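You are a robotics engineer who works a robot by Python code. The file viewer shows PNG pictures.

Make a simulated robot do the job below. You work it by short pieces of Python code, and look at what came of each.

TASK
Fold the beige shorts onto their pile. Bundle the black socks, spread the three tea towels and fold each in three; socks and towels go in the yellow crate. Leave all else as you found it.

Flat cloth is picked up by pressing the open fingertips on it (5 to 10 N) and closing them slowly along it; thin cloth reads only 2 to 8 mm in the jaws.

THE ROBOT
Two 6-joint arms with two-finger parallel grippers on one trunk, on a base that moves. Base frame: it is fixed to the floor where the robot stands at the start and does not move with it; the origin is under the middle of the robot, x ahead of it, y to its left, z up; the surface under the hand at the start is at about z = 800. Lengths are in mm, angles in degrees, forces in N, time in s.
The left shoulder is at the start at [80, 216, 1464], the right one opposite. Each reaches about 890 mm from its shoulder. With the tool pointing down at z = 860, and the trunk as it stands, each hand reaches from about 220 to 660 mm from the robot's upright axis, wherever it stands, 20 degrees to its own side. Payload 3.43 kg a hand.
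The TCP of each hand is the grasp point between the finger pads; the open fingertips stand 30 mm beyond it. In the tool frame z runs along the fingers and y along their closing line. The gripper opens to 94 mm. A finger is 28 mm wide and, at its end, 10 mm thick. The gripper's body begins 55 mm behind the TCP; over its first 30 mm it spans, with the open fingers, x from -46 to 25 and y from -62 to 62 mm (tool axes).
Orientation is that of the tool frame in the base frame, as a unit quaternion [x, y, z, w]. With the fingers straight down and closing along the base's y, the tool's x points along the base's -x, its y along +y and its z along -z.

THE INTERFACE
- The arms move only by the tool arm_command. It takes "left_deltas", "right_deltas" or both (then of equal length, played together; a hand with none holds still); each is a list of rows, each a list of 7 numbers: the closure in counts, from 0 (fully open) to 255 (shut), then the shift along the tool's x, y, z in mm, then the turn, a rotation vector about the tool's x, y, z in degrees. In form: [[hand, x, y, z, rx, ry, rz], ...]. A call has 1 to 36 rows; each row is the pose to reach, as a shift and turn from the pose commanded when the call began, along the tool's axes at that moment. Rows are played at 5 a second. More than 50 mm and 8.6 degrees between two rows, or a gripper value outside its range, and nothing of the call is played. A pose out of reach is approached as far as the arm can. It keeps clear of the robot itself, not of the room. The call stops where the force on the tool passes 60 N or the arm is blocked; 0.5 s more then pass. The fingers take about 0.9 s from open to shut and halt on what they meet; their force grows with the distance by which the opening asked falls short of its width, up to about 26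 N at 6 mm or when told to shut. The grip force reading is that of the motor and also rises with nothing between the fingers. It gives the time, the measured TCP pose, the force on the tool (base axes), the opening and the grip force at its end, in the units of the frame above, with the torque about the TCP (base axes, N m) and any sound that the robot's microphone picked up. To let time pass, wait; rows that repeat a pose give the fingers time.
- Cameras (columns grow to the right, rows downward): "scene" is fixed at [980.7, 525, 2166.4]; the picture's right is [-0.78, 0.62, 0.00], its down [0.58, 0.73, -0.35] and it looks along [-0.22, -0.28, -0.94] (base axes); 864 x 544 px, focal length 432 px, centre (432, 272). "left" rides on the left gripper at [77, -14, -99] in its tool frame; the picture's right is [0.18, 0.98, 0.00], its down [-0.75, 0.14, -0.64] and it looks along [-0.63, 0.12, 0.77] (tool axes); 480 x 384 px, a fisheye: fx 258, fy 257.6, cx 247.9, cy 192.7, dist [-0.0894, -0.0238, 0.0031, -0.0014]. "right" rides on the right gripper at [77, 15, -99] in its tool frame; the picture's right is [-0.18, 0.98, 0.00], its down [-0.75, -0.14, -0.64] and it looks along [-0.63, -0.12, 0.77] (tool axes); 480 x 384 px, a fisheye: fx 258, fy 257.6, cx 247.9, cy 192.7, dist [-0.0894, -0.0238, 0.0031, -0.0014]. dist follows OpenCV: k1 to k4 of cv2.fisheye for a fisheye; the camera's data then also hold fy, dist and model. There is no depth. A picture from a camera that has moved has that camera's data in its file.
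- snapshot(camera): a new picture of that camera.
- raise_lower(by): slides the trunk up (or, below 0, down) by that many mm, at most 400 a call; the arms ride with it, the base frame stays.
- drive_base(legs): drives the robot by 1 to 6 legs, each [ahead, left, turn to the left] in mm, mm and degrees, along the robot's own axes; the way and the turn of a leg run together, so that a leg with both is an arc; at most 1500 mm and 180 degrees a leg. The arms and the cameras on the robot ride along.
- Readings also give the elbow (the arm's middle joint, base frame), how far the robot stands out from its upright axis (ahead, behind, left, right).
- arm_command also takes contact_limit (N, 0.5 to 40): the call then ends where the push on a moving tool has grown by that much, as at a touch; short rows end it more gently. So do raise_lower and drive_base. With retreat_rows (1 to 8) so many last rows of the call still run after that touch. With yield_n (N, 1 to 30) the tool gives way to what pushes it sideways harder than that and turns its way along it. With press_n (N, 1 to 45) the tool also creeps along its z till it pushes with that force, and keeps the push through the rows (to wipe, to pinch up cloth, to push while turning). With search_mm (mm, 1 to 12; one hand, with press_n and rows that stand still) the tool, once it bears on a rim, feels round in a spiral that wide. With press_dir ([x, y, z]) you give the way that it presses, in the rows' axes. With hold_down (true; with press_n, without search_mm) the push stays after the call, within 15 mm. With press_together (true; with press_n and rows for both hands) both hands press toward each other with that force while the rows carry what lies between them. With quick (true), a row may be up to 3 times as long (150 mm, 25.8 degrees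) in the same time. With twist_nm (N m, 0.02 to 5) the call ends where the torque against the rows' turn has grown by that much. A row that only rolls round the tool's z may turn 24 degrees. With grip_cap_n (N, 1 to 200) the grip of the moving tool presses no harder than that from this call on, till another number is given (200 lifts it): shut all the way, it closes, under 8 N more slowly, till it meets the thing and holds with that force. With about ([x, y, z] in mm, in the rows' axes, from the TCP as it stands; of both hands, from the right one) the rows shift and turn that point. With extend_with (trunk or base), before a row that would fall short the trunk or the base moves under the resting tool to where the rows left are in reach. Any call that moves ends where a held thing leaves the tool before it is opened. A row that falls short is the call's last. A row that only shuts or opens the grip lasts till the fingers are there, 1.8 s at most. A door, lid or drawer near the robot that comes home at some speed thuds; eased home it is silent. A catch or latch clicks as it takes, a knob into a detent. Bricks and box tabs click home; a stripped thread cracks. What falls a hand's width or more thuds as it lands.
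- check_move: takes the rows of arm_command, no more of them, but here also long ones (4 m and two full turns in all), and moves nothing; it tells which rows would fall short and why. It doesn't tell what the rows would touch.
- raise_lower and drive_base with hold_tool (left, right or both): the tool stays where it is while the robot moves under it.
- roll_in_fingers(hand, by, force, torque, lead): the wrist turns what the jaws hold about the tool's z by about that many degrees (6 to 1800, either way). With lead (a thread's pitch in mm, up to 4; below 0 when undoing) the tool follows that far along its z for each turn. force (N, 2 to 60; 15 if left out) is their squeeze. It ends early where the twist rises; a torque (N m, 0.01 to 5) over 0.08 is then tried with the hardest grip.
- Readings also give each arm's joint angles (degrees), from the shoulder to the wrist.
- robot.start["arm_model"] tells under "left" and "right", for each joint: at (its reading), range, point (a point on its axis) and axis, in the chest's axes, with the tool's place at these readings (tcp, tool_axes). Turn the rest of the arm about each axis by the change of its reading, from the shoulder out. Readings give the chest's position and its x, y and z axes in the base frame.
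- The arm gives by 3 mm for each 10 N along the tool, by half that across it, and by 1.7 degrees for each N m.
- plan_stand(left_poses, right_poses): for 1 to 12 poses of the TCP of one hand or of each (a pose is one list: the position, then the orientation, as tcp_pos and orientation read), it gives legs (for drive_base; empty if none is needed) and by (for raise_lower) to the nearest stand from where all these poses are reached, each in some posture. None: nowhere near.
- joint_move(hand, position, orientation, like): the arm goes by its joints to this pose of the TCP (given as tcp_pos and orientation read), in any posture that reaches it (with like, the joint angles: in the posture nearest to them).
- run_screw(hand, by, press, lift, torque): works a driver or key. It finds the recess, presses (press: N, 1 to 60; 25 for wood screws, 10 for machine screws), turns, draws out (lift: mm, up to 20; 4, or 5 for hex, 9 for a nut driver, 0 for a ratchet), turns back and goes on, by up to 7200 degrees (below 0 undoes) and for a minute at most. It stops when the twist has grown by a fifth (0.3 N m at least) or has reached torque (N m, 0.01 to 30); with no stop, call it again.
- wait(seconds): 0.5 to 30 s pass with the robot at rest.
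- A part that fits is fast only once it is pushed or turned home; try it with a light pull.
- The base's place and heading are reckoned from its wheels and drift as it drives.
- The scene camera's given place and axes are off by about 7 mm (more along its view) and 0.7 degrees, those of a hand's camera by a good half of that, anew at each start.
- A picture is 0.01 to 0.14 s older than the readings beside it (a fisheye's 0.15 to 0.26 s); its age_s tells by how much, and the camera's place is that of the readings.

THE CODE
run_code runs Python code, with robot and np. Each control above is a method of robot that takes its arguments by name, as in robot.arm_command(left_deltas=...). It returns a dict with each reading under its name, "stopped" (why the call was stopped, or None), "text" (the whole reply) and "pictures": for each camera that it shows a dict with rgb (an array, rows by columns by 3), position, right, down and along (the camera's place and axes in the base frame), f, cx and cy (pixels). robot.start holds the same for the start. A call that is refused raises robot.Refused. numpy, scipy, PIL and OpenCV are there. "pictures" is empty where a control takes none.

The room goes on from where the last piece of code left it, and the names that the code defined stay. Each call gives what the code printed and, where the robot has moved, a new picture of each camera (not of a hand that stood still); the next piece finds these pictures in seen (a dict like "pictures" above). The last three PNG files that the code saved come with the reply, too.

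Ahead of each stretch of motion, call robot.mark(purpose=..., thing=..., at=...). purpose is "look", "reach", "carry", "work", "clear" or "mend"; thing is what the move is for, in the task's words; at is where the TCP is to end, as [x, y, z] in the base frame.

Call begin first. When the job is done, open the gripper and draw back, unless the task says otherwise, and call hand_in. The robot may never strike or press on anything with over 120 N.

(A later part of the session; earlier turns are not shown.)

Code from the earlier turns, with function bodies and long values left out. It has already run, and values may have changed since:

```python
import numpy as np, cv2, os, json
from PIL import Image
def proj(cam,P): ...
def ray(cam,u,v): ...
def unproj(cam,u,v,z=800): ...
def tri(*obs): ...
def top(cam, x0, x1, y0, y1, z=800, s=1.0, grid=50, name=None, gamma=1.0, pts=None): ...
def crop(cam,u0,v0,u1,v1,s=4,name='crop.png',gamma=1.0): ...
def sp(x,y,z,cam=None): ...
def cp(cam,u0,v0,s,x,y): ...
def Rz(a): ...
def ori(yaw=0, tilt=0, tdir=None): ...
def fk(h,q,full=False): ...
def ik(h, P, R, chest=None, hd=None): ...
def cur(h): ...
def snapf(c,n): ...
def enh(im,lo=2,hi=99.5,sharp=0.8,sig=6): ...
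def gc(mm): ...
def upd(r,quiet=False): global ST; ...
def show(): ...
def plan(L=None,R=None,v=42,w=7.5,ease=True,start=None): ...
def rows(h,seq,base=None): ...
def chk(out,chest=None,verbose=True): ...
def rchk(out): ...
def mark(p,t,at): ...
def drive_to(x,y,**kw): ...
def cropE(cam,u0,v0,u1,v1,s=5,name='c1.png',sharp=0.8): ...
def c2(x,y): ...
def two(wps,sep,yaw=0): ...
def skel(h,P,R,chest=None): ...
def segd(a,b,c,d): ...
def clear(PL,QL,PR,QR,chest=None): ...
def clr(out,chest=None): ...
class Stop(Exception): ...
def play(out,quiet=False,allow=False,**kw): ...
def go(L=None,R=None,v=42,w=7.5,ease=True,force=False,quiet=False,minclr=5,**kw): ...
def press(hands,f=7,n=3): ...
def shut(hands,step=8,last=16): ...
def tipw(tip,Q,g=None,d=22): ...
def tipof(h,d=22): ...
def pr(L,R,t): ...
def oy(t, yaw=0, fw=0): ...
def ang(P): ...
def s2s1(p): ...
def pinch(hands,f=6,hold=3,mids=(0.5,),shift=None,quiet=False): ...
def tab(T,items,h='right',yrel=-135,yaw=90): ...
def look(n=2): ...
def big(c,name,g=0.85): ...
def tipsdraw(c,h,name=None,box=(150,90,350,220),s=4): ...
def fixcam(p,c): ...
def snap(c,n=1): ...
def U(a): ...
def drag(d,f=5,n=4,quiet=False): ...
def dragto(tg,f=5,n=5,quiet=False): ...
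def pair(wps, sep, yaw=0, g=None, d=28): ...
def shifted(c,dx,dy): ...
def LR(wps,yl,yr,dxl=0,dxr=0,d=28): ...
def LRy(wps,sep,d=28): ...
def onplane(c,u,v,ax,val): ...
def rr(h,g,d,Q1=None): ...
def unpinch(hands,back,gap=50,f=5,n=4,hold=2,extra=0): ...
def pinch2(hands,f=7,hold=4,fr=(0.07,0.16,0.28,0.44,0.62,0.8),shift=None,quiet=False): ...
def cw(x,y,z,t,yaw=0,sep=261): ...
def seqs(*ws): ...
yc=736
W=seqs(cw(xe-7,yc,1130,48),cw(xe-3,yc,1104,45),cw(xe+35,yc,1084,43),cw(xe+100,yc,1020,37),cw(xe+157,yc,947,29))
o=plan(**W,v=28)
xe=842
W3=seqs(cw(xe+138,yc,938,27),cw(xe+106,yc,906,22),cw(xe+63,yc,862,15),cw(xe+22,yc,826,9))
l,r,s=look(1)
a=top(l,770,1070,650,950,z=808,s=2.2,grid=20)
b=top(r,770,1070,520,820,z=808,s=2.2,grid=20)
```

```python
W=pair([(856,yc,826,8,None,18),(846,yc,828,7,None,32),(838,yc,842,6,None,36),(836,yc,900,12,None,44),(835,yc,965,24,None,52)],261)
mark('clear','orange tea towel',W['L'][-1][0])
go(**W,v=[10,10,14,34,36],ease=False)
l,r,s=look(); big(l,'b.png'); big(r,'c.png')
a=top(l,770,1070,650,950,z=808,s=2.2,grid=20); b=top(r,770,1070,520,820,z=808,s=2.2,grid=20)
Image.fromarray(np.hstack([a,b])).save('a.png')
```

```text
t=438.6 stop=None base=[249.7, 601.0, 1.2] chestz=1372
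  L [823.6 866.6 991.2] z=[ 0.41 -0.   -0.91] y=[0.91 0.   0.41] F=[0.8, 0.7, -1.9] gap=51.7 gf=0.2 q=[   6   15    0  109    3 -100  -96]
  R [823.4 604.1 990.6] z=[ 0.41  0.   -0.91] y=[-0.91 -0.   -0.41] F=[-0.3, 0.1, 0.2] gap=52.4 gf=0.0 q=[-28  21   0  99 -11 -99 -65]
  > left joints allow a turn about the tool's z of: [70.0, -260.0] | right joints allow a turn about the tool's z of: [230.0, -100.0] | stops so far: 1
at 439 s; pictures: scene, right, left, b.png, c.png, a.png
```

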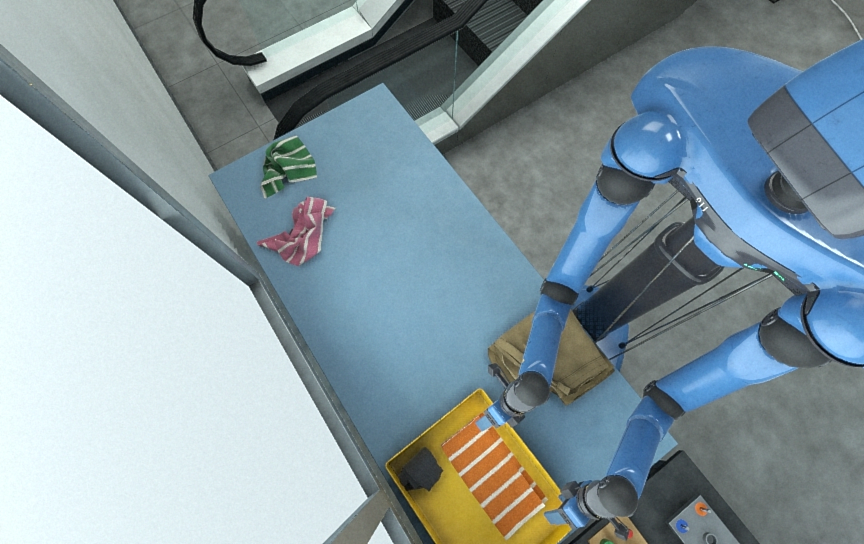

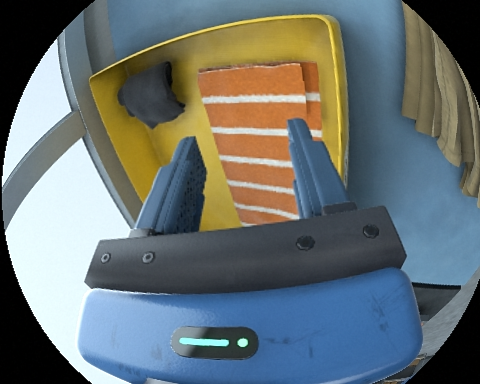

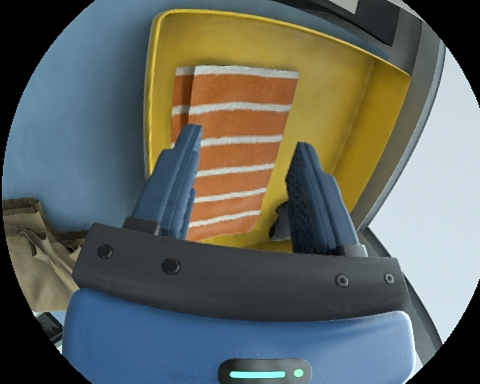

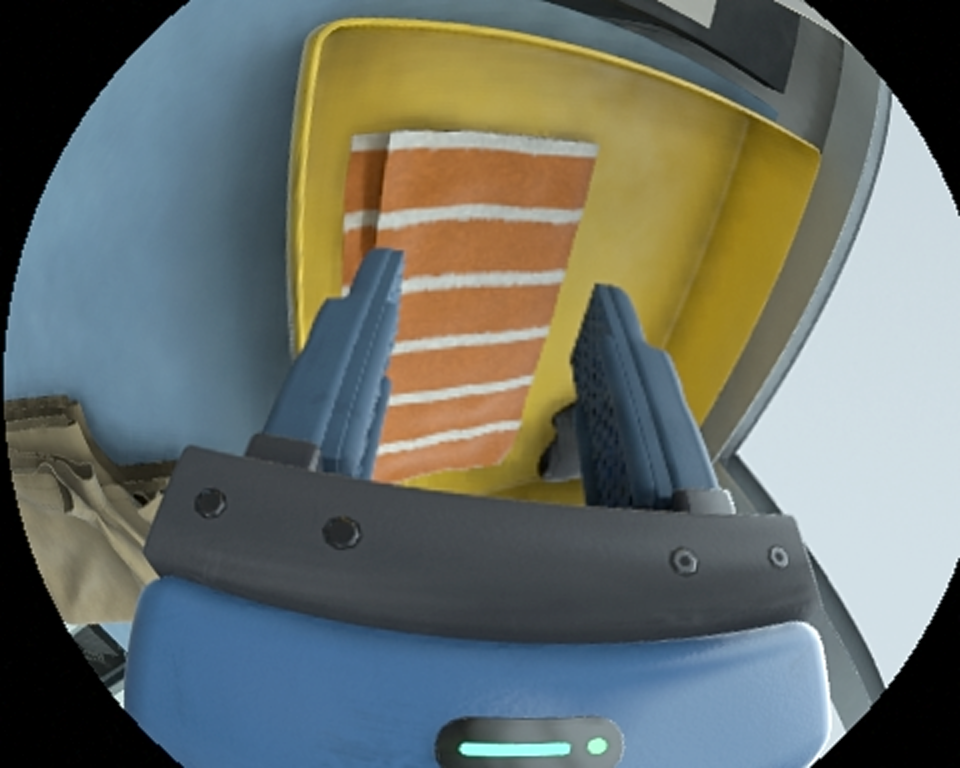

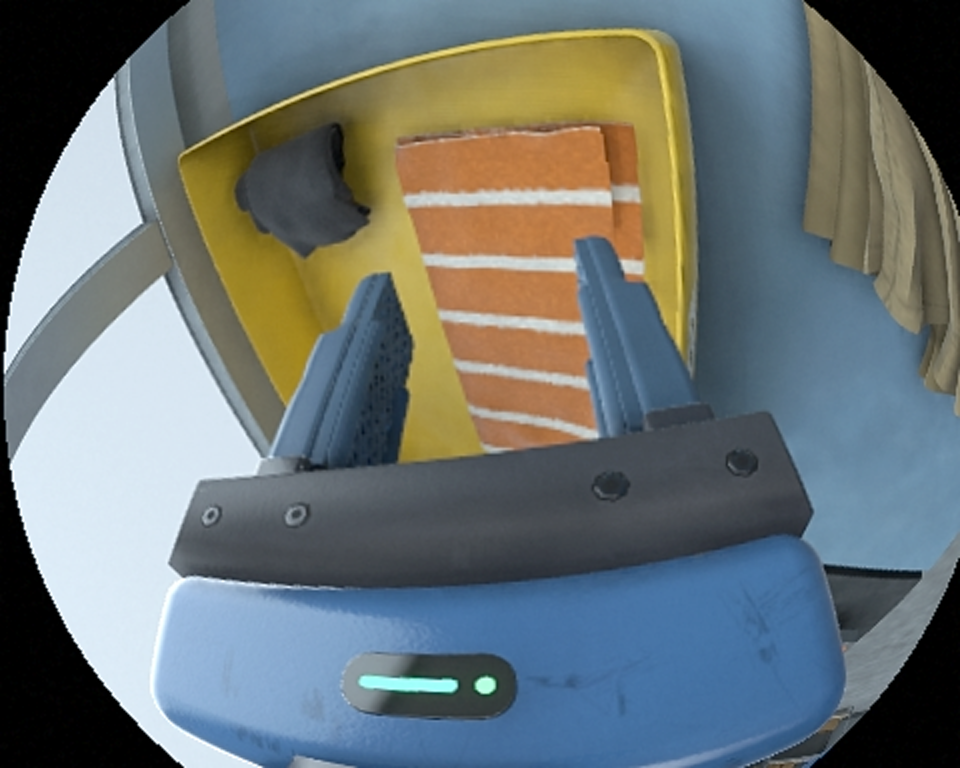

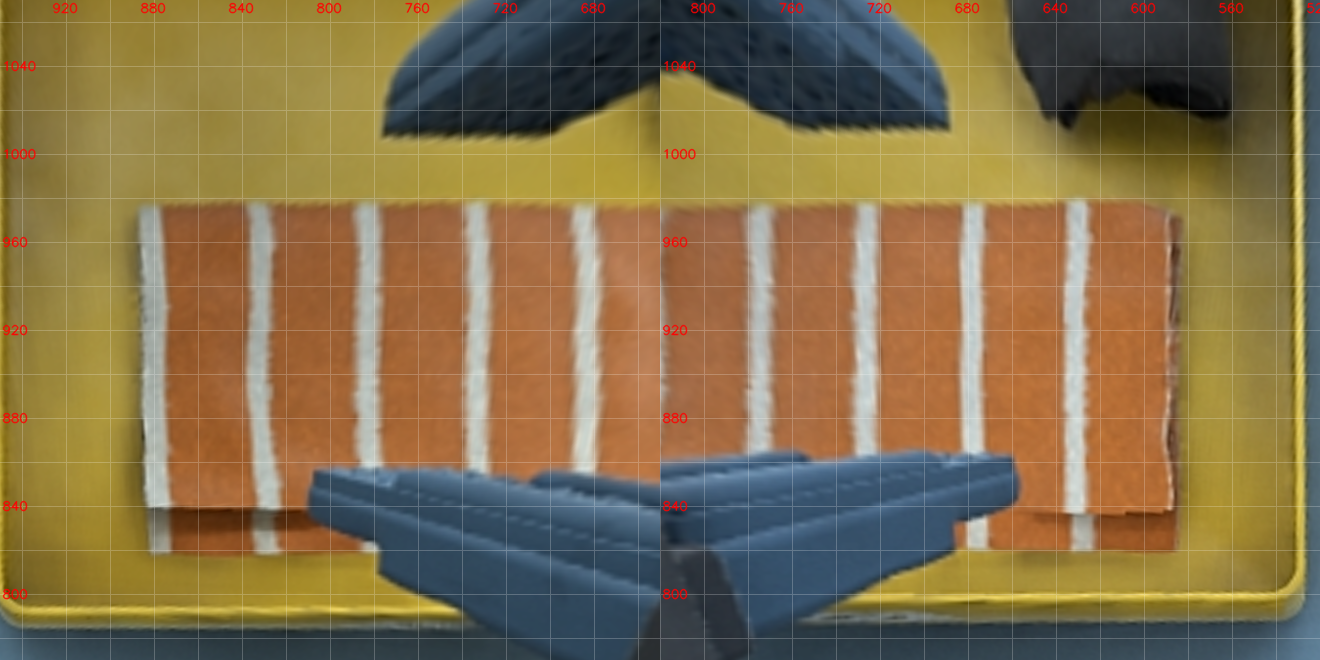

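```python
mark('reach','pink tea towel',(880,-165,900))
drive_to(212,45)
upd(robot.raise_lower(by=-66),True)
W2c=np.array([900,-160,905.])
wp=[((850,-60,935),ori(30,14,-10),54),(W2c,ori(-38,6,0),54)]
o=plan(R=wp); print(len(o['right']),chk(o),clr(o),ik('right',(900,-175,832),ori(-38,0)))
go(R=wp)
l,r,s=look(); big(r,'c.png')
a=top(r,760,1100,-380,-80,z=802,s=2.2,grid=20); b=top(s,760,1100,-380,-80,z=802,s=2.2,grid=20)
Image.fromarray(np.hstack([a,b])).save('a.png')
```

```text
t=442.5 stop=None base=[212.5, 67.4, 1.9] chestz=1372
  L [775.7 343.6 991.4] z=[ 0.41  0.01 -0.91] y=[0.91 0.02 0.41] F=[-0.3, 1.3, -2.1] gap=51.7 gf=0.2 q=[   6   15    0  109    3 -100  -96]
  R [780.5  81.3 990.7] z=[ 0.41  0.01 -0.91] y=[-0.91 -0.02 -0.41] F=[2.7, 0.4, 1.2] gap=52.4 gf=0.1 q=[-28  21   0  99 -11 -99 -65]
  > stops so far: 1
19 True ((169, 'fore', 'fore'), 0) {'q1': 5, 'q2': 46, 'q4': 43, 'roll': 0, 'pitch': -89, 'spin': -35, 'D': 660, 'ok': True}
t=448.3 stop=None base=[212.4, 67.5, 1.9] chestz=1306
  L [776.  344.6 925.6] z=[ 0.41  0.01 -0.91] y=[0.91 0.02 0.41] F=[0.9, 0.5, -0.6] gap=51.7 gf=0.1 q=[   6   15    0  109    3 -100  -96]
  R [ 899.1 -160.1  903.9] z=[ 0.1   0.   -0.99] y=[0.61 0.79 0.06] F=[-0.1, 0.3, 0.2] gap=52.4 gf=0.0 q=[   3   41    0   65    0 -100   36]
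  > right joints allow a turn about the tool's z of: [130.0, -210.0] | stops so far: 1
at 448 s; pictures: scene, right, left, c.png, a.png
```

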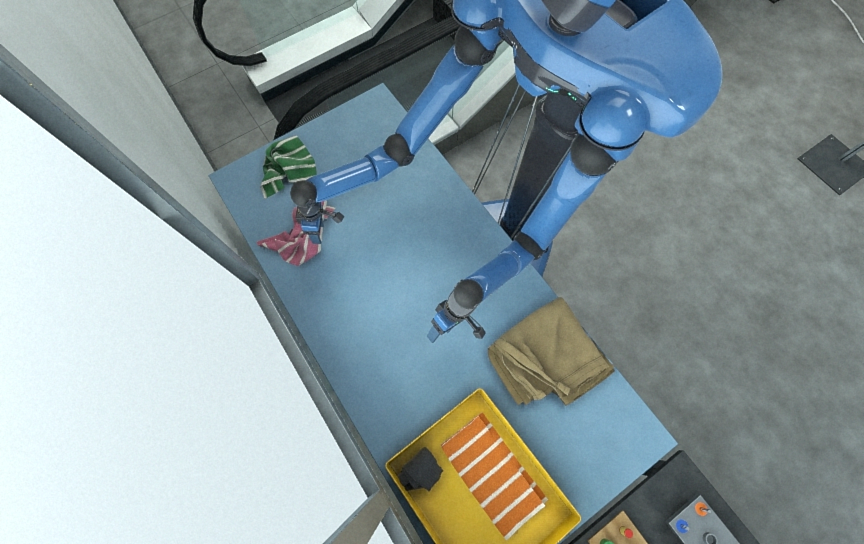

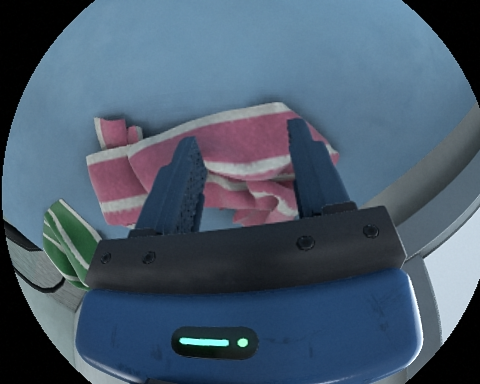

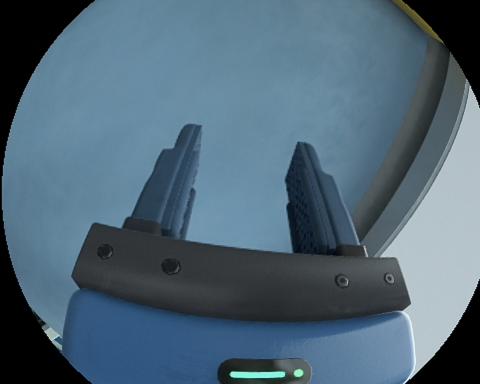

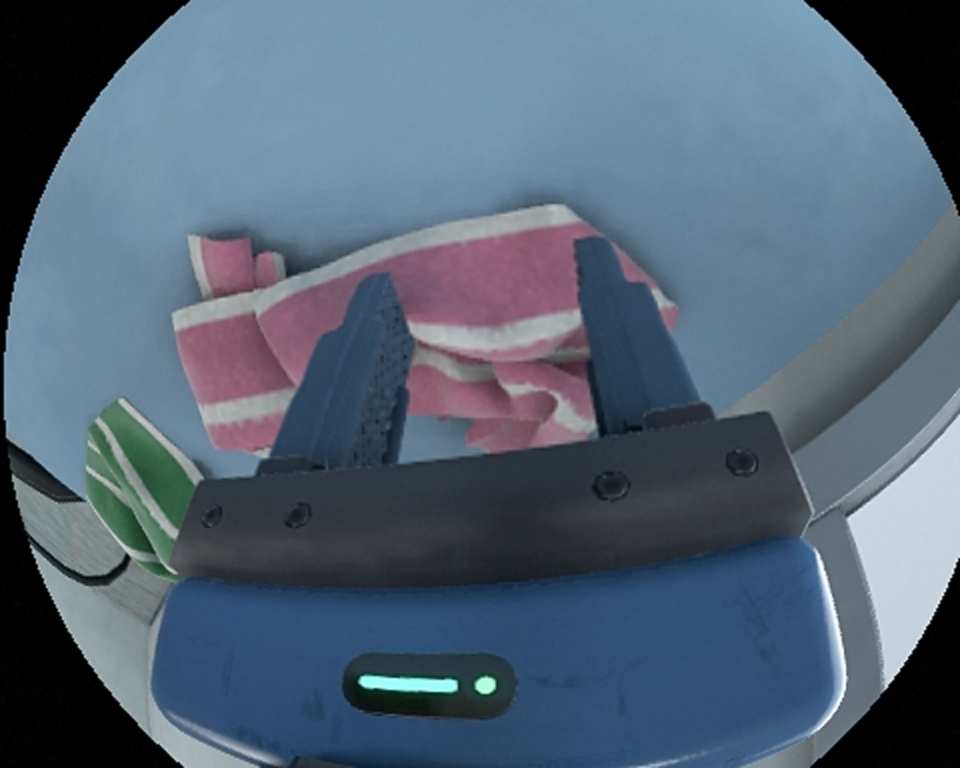

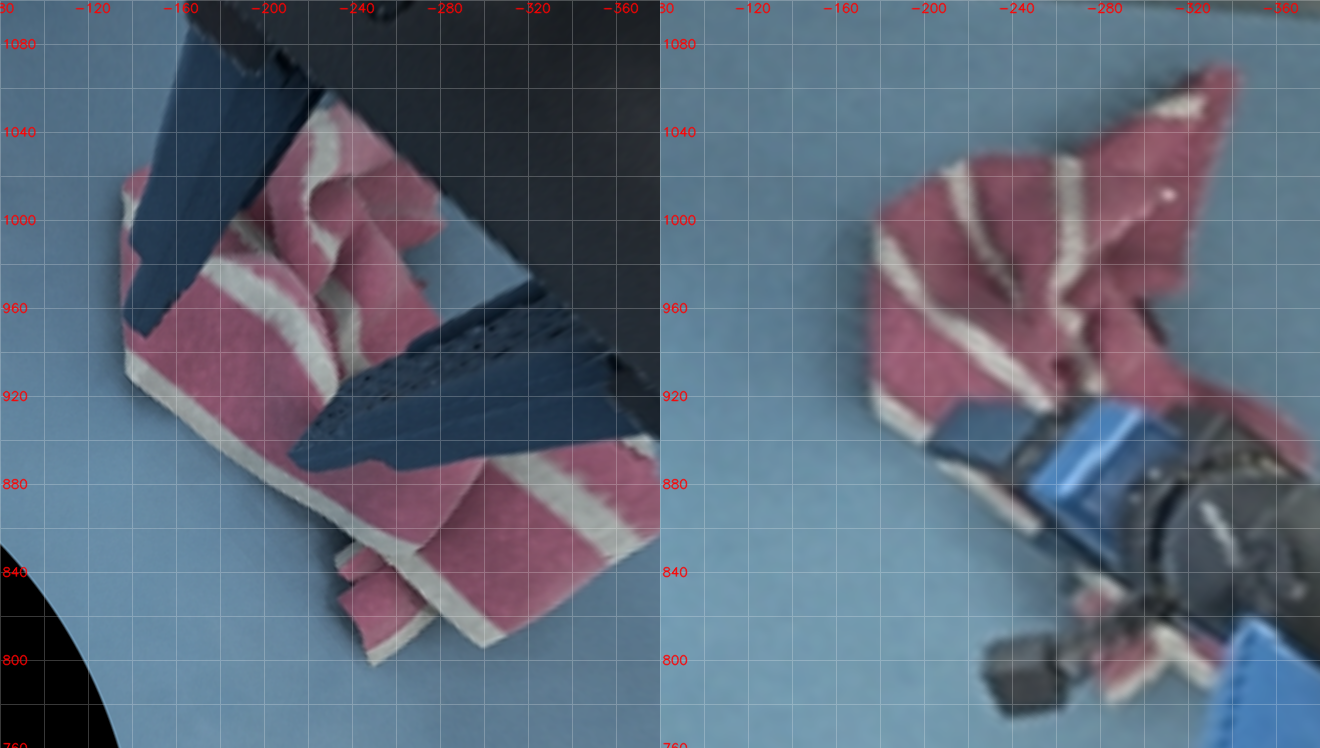

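```python
mark('reach','pink tea towel',(812,-246,880))
go(R=[((808,-240,885),ori(39,5,-51),20)])
l,r,s=look(); big(r,'c.png')
top(r,740,920,-360,-180,z=802,s=4.5,grid=20,name='a.png')
```

```text
t=451.1 stop=None base=[212.4, 67.5, 1.9] chestz=1306
  L [775.9 344.5 925.6] z=[ 0.41  0.01 -0.91] y=[0.91 0.02 0.41] F=[1.0, 0.4, -0.5] gap=51.7 gf=0.0 q=[   6   15    0  109    3 -100  -96]
  R [ 808.  -238.9  885.4] z=[ 0.05 -0.07 -1.  ] y=[-0.63  0.77 -0.09] F=[0.3, -1.1, 0.8] gap=21.4 gf=0.0 q=[  11   27    0   86   -4 -109  -49]
  > right joints allow a turn about the tool's z of: [220.0, -120.0] | stops so far: 1
at 451 s; pictures: scene, right, c.png, a.png
```

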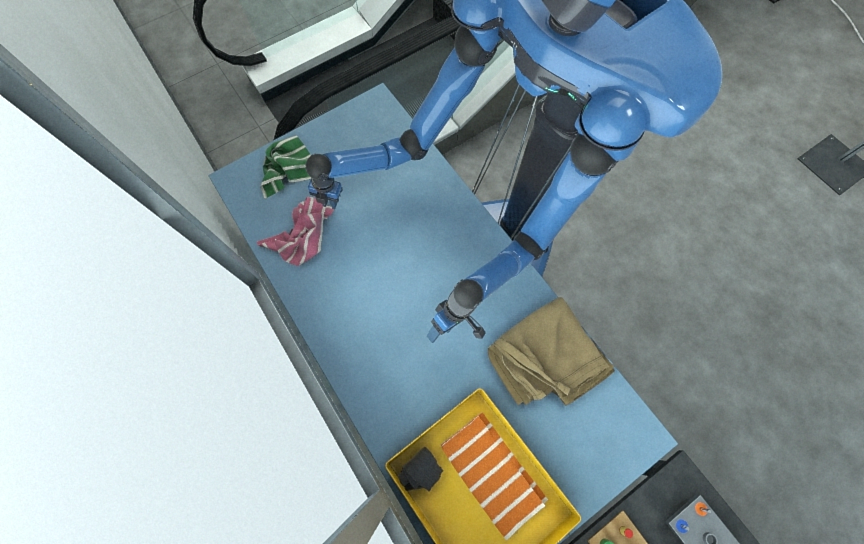

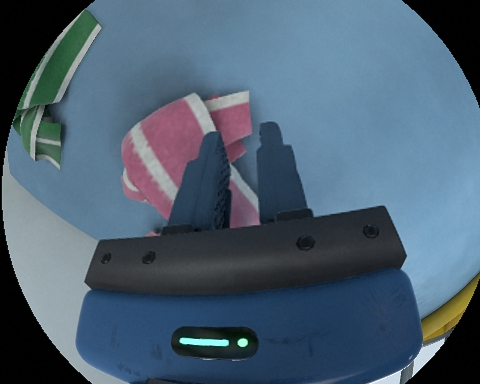

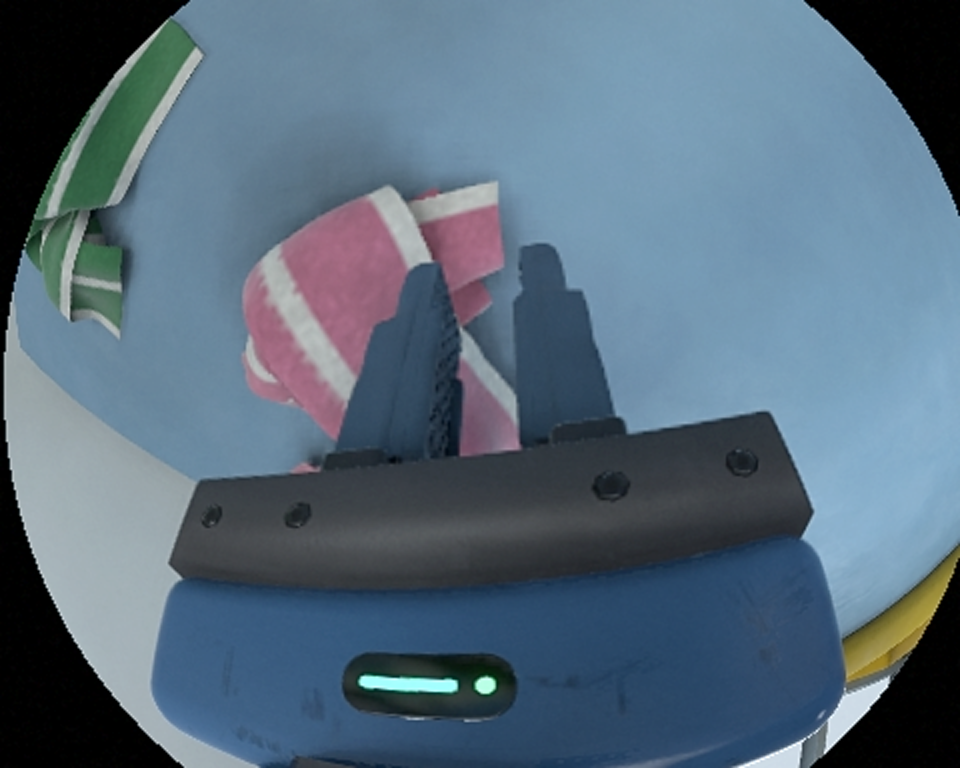

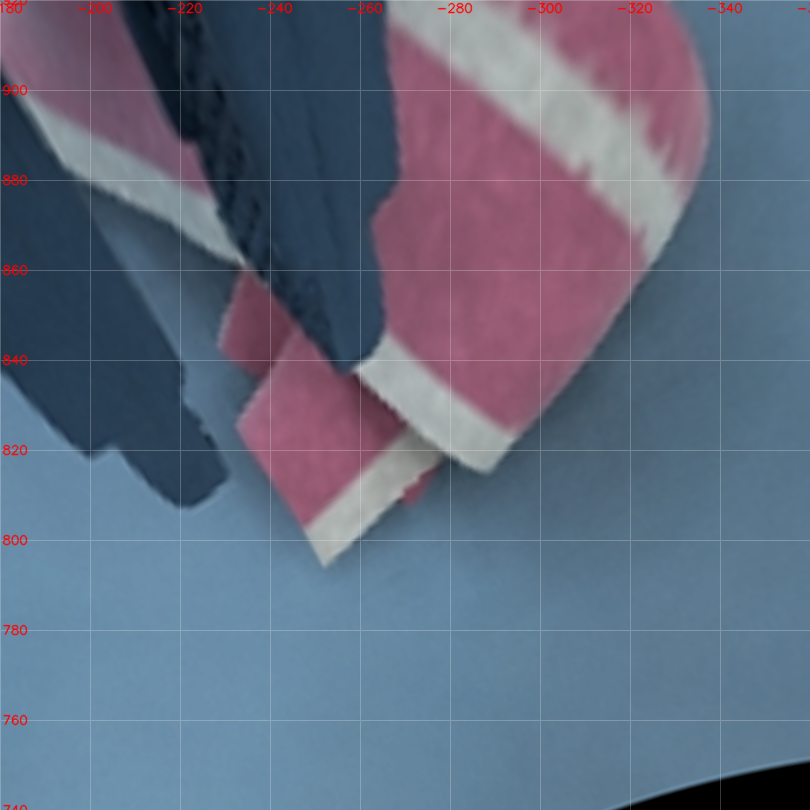

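```python
Q=ori(-36,0)
mark('reach','pink tea towel',(912,-181,832))
go(R=[((895,-190,885),ori(-20,3,0),54),((911,-181,862),Q,54),((911,-181,836),Q,54)],v=[42,24,18])
l,r,s=look(1); big(r,'b.png')
pinch2(['right'],f=7,hold=4,fr=(0.15,0.35,0.55,0.78),shift={'right':(-8,-6)})
l,r,s=look(1); big(r,'c.png')
```

```text
t=454.3 stop=None base=[212.4, 67.5, 1.9] chestz=1306
  L [775.9 344.6 925.6] z=[ 0.41  0.01 -0.91] y=[0.91 0.02 0.41] F=[1.0, 0.4, -0.6] gap=51.7 gf=0.0 q=[   6   15    0  109    3 -100  -96]
  R [ 911.2 -181.4  835.6] z=[ 0.  0. -1.] y=[0.59 0.81 0.  ] F=[0.2, 1.8, 2.8] gap=52.5 gf=0.1 q=[  5  49   0  37   0 -86  33]
  > right joints allow a turn about the tool's z of: [140.0, -200.0] | stops so far: 1
t=456.6 stop=None base=[212.5, 67.5, 1.9] chestz=1306
  L [775.5 344.8 925.5] z=[ 0.41  0.01 -0.91] y=[0.91 0.02 0.41] F=[0.2, 0.9, -0.2] gap=51.7 gf=0.1 q=[   6   15    0  109    3 -100  -96]
  R [ 904.7 -186.6  833.7] z=[ 0.01 -0.   -1.  ] y=[0.59 0.81 0.  ] F=[0.4, 2.0, 6.5] gap=0.0 gf=19.5 q=[  6  47   0  41   0 -88  32]
  > right joints allow a turn about the tool's z of: [140.0, -200.0] | stops so far: 1
at 457 s; pictures: scene, right, b.png, c.png
```

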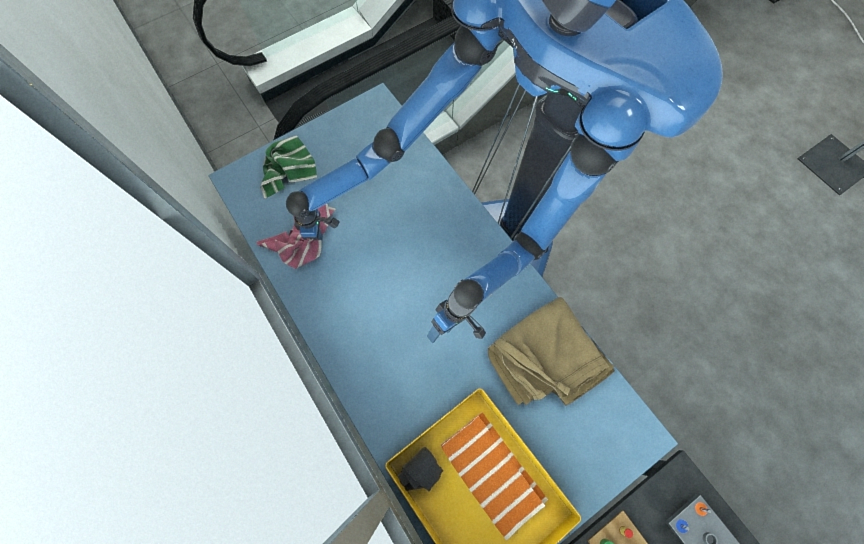

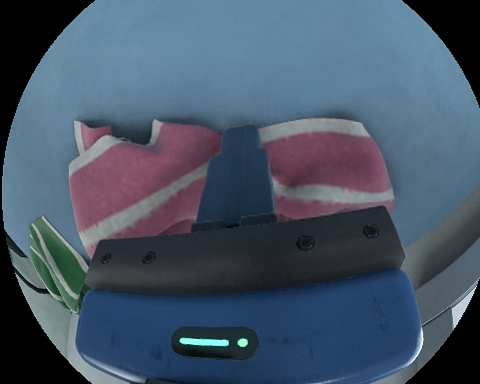

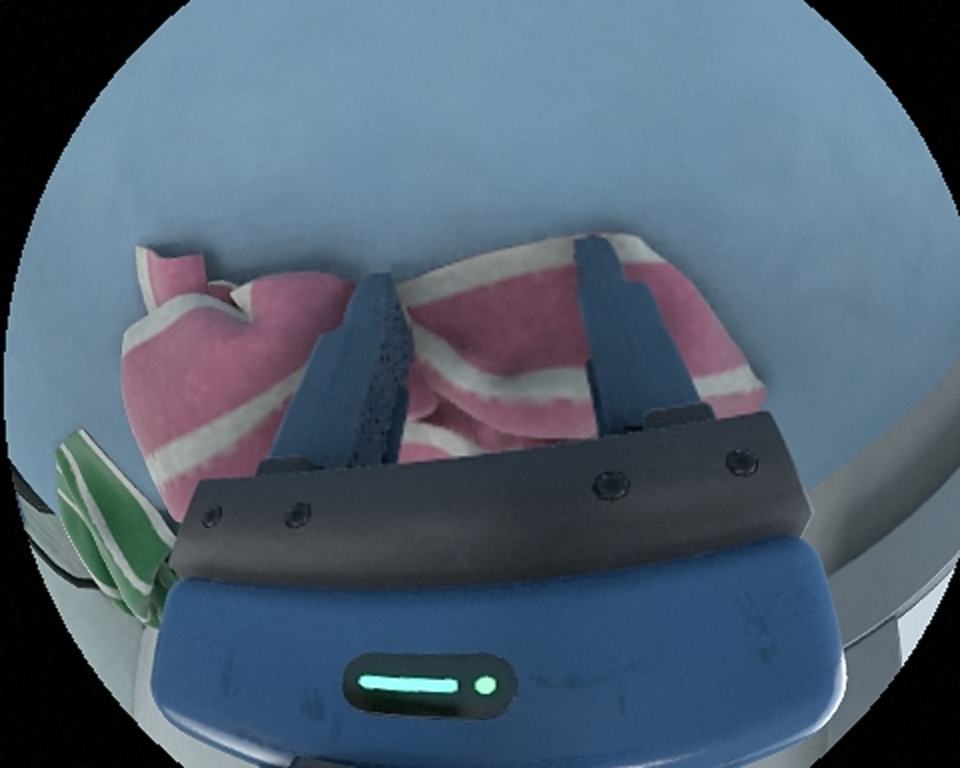

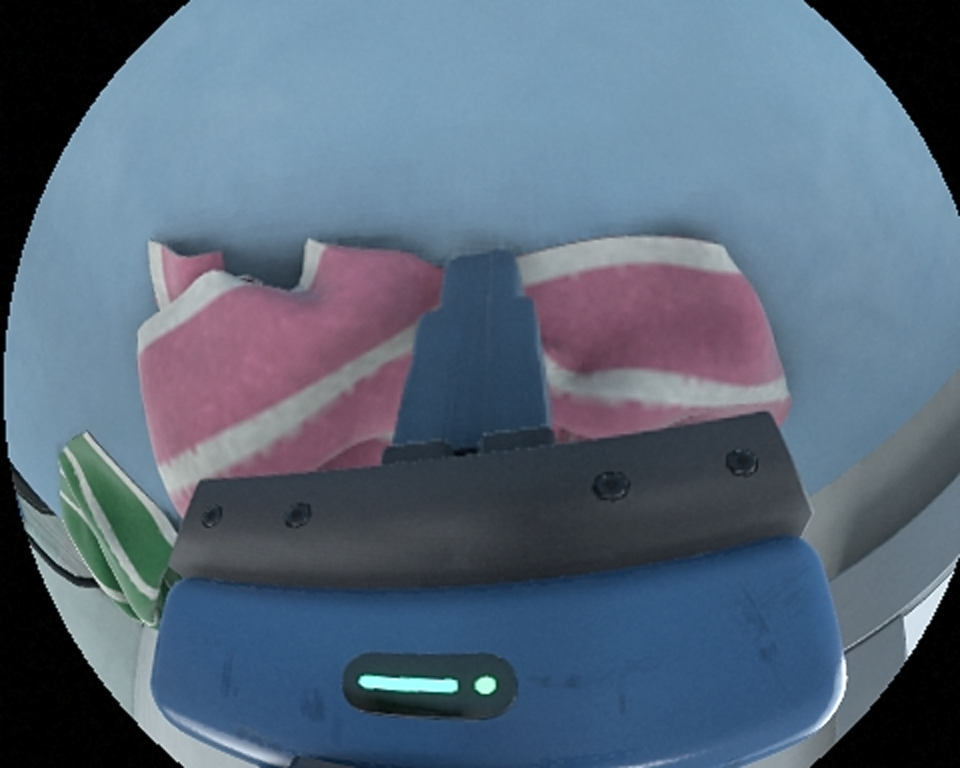

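```python
mark('mend','pink tea towel',(735,-70,833))
dragto({'right':((735,-70),ori(-10,0))},f=6,n=8)
go(R=[((735,-70,850),None,0),((722,-80,925),ori(-10,12,0),60)],v=26,quiet=True)
l,r,s=look(); big(r,'c.png')
a=top(r,640,1080,-380,20,z=803,s=1.8,grid=20); b=top(shifted(s,14,36),640,1080,-380,20,z=803,s=1.8,grid=20)
Image.fromarray(np.hstack([a,b])).save('a.png')
```

```text
t=458.7 stop=None base=[212.4, 67.5, 1.9] chestz=1306
  L [774.8 344.7 925.7] z=[ 0.41  0.01 -0.91] y=[0.91 0.02 0.41] F=[0.1, 0.6, -1.6] gap=51.7 gf=0.1 q=[   6   15    0  109    3 -100  -96]
  R [734.2 -70.6 833.6] z=[ 0.01  0.   -1.  ] y=[0.18 0.98 0.  ] F=[2.8, -1.3, 7.7] gap=0.0 gf=18.7 q=[  -8   15    0   94    0 -109   20]
  > right joints allow a turn about the tool's z of: [150.0, -190.0] | stops so far: 1
  ik right 3 [729. -74. 900.] {'q1': -8, 'q2': 14, 'q4': 109, 'roll': 2, 'pitch': -114, 'spin': -19, 'D': 458, 'ok': False}
  ik right 4 [725. -78. 917.] {'q1': -8, 'q2': 13, 'q4': 113, 'roll': 2, 'pitch': -115, 'spin': -19, 'D': 438, 'ok': False}
  ik right 5 [722. -80. 925.] {'q1': -8, 'q2': 12, 'q4': 115, 'roll': 2, 'pitch': -116, 'spin': -19, 'D': 429, 'ok': False}
Traceback (most recent call last):
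  File "code156", line 4, in <module>
    go(R=[((735,-70,850),None,0),((722,-80,925),ori(-10,12,0),60)],v=26,quiet=True)
    ~~^^^^^^^^^^^^^^^^^^^^^^^^^^^^^^^^^^^^^^^^^^^^^^^^^^^^^^^^^^^^^^^^^^^^^^^^^^^^^
  File "code45", line 12, in go
    if not chk(out): raise Stop('ik')
                     ^^^^^^^^^^^^^^^^
Stop: ik
at 459 s; pictures: scene, right
```

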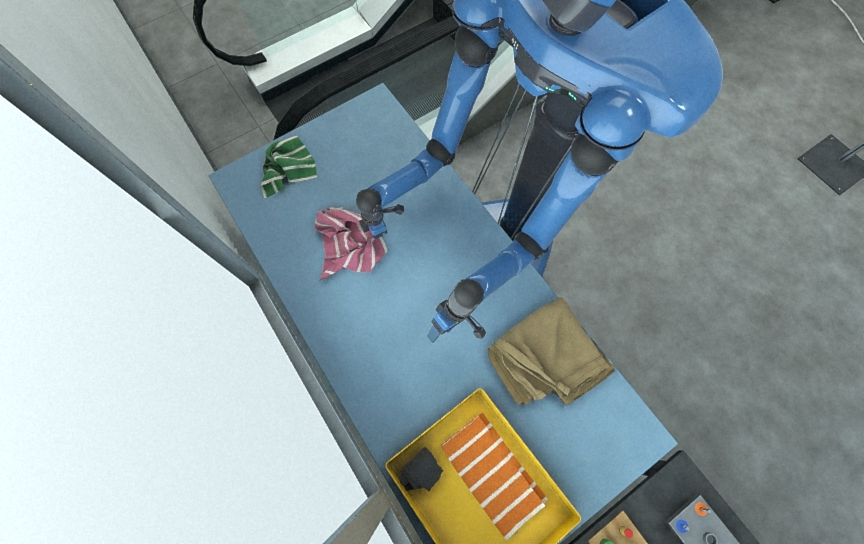

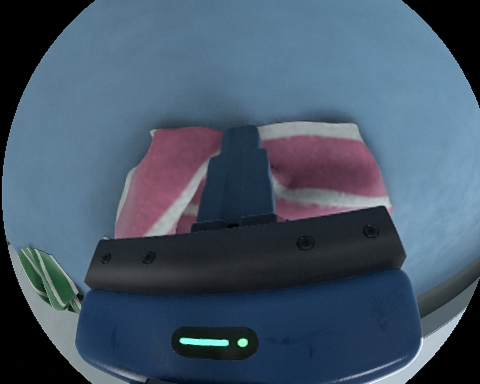

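```python
upd(robot.raise_lower(by=80))
l,r,s=look(3); big(r,'c.png'); big(l,'b.png')
a=top(r,640,1020,-320,60,z=803,s=1.9,grid=20); b=top(shifted(s,14,36),640,1020,-320,60,z=803,s=1.9,grid=20)
Image.fromarray(np.hstack([a,b])).save('a.png')
```

```text
t=460.3 stop=None base=[212.4, 67.5, 1.9] chestz=1386
  L [ 775.8  344.3 1004.5] z=[ 0.41  0.01 -0.91] y=[0.91 0.02 0.41] F=[-1.4, 1.0, -1.1] gap=51.7 gf=0.0 q=[   6   15    0  109    3 -100  -96]
  R [733.7 -70.8 910.2] z=[-0.  0. -1.] y=[0.18 0.98 0.  ] F=[0.2, -0.7, -0.9] gap=0.0 gf=19.3 q=[  -8   15    0   94    0 -109   20]
  > stops so far: 1
at 460 s; pictures: scene, right, left, c.png, b.png, a.png
```

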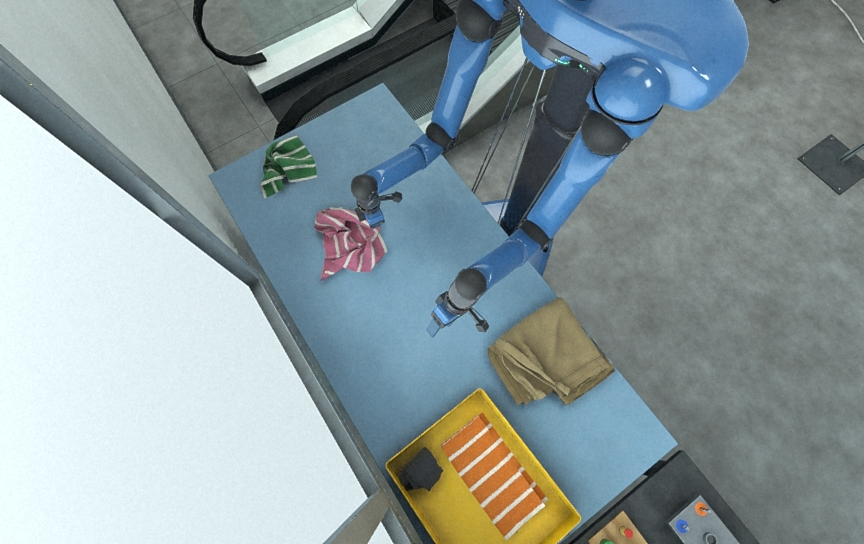

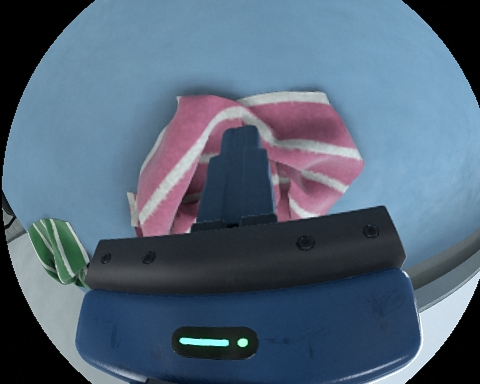

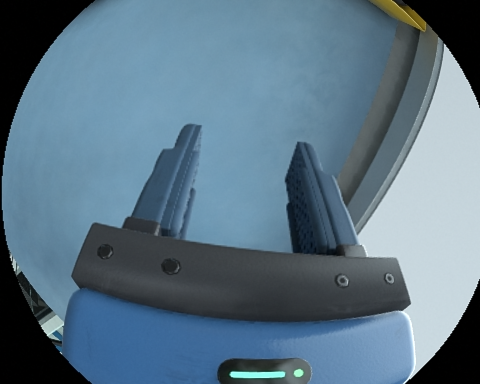

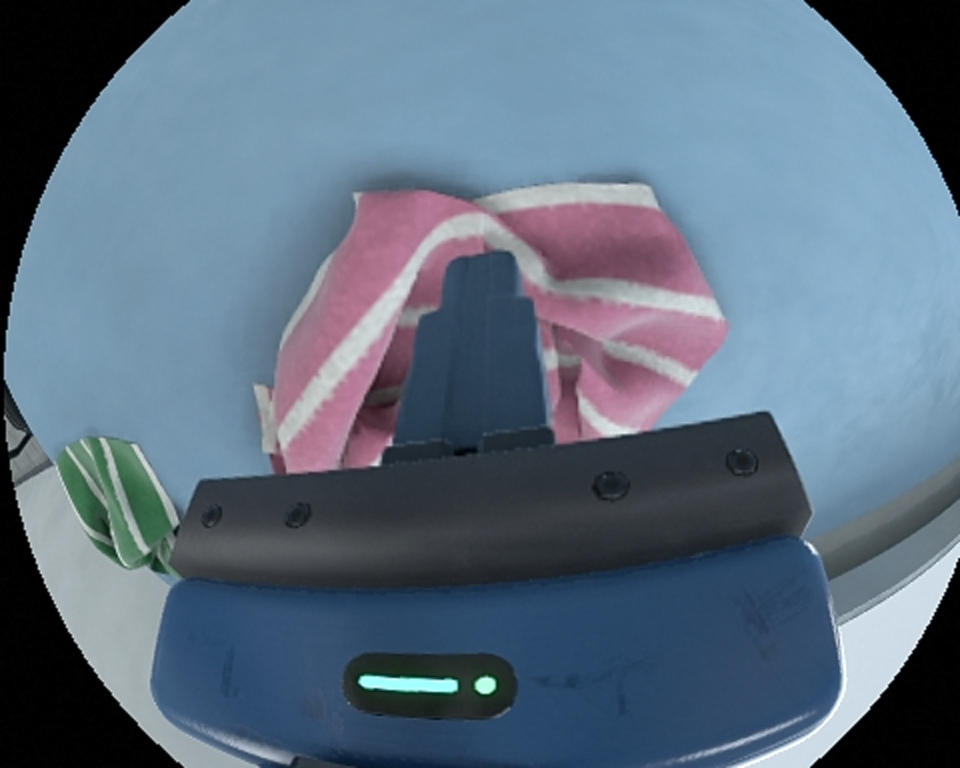

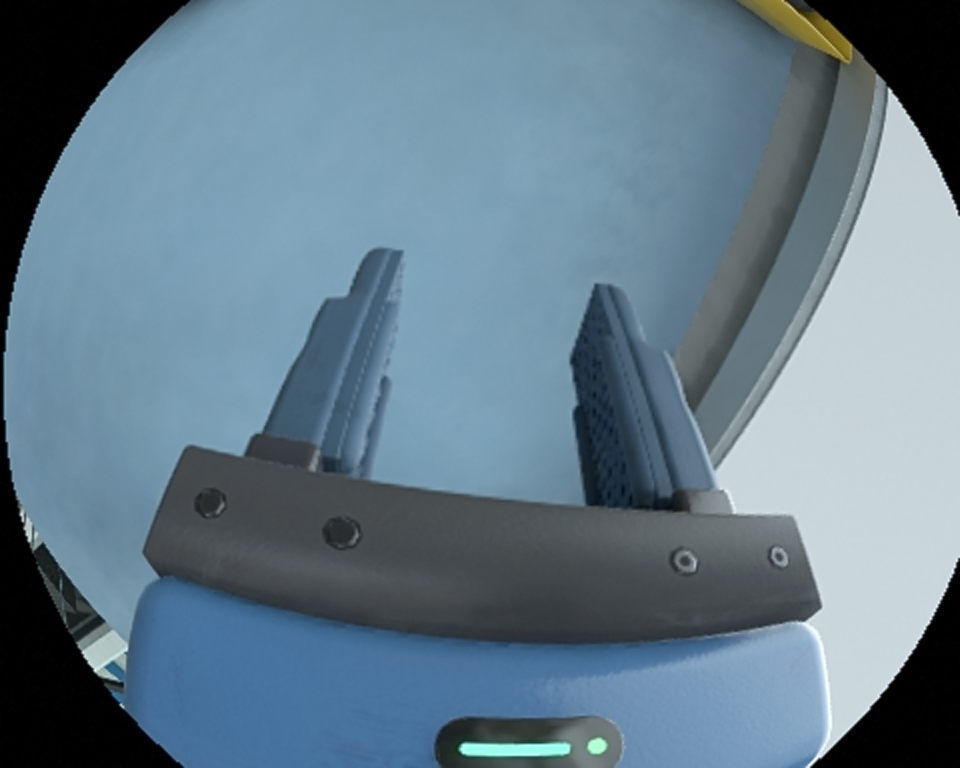

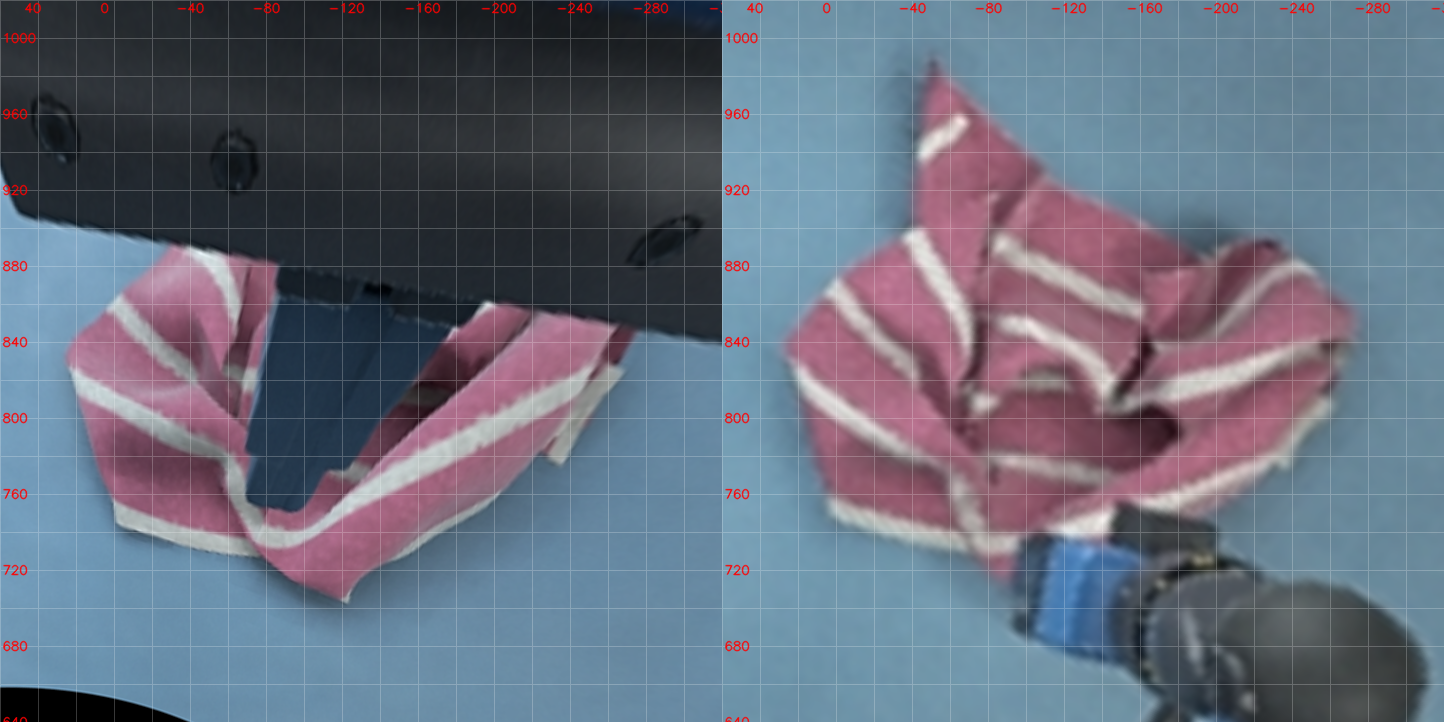

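```python
Lw=[((772,120,950),ori(-97,14,-5),56),((772,-8,890),ori(-103,3,-13),56)]
Rw=[((760,-160,930),ori(40,10,0),30),((800,-235,905),ori(110,5,20),56)]
o=plan(L=Lw,R=Rw); print(len(o['right']),chk(o),clr(o))
mark('reach','pink tea towel',Lw[-1][0])
go(L=Lw,R=Rw)
l,r,s=look(); big(l,'b.png'); big(r,'c.png')
a=top(l,700,880,-100,60,z=803,s=4,grid=20); b=top(r,720,900,-310,-150,z=803,s=4,grid=20)
Image.fromarray(np.hstack([a,b])).save('a.png')
```

```text
18 True ((121, 'body', 'body'), 17)
t=464.4 stop=None base=[212.4, 67.5, 1.9] chestz=1386
  L [771.7  -8.6 891.4] z=[ 0.05 -0.02 -1.  ] y=[ 0.97 -0.23  0.06] F=[0.1, 1.4, 0.3] gap=55.7 gf=0.1 q=[-33  35   0  59  -1 -91 -72]
  R [ 800.7 -235.   905.9] z=[ 0.08  0.03 -1.  ] y=[-0.94 -0.34 -0.08] F=[0.5, 0.8, 0.6] gap=56.0 gf=0.0 q=[  13   24    0   81    2 -100 -121]
  > left joints allow a turn about the tool's z of: [100.0, -240.0] | right joints allow a turn about the tool's z of: [290.0, -50.0] | stops so far: 1
at 464 s; pictures: scene, right, left, b.png, c.png, a.png
```

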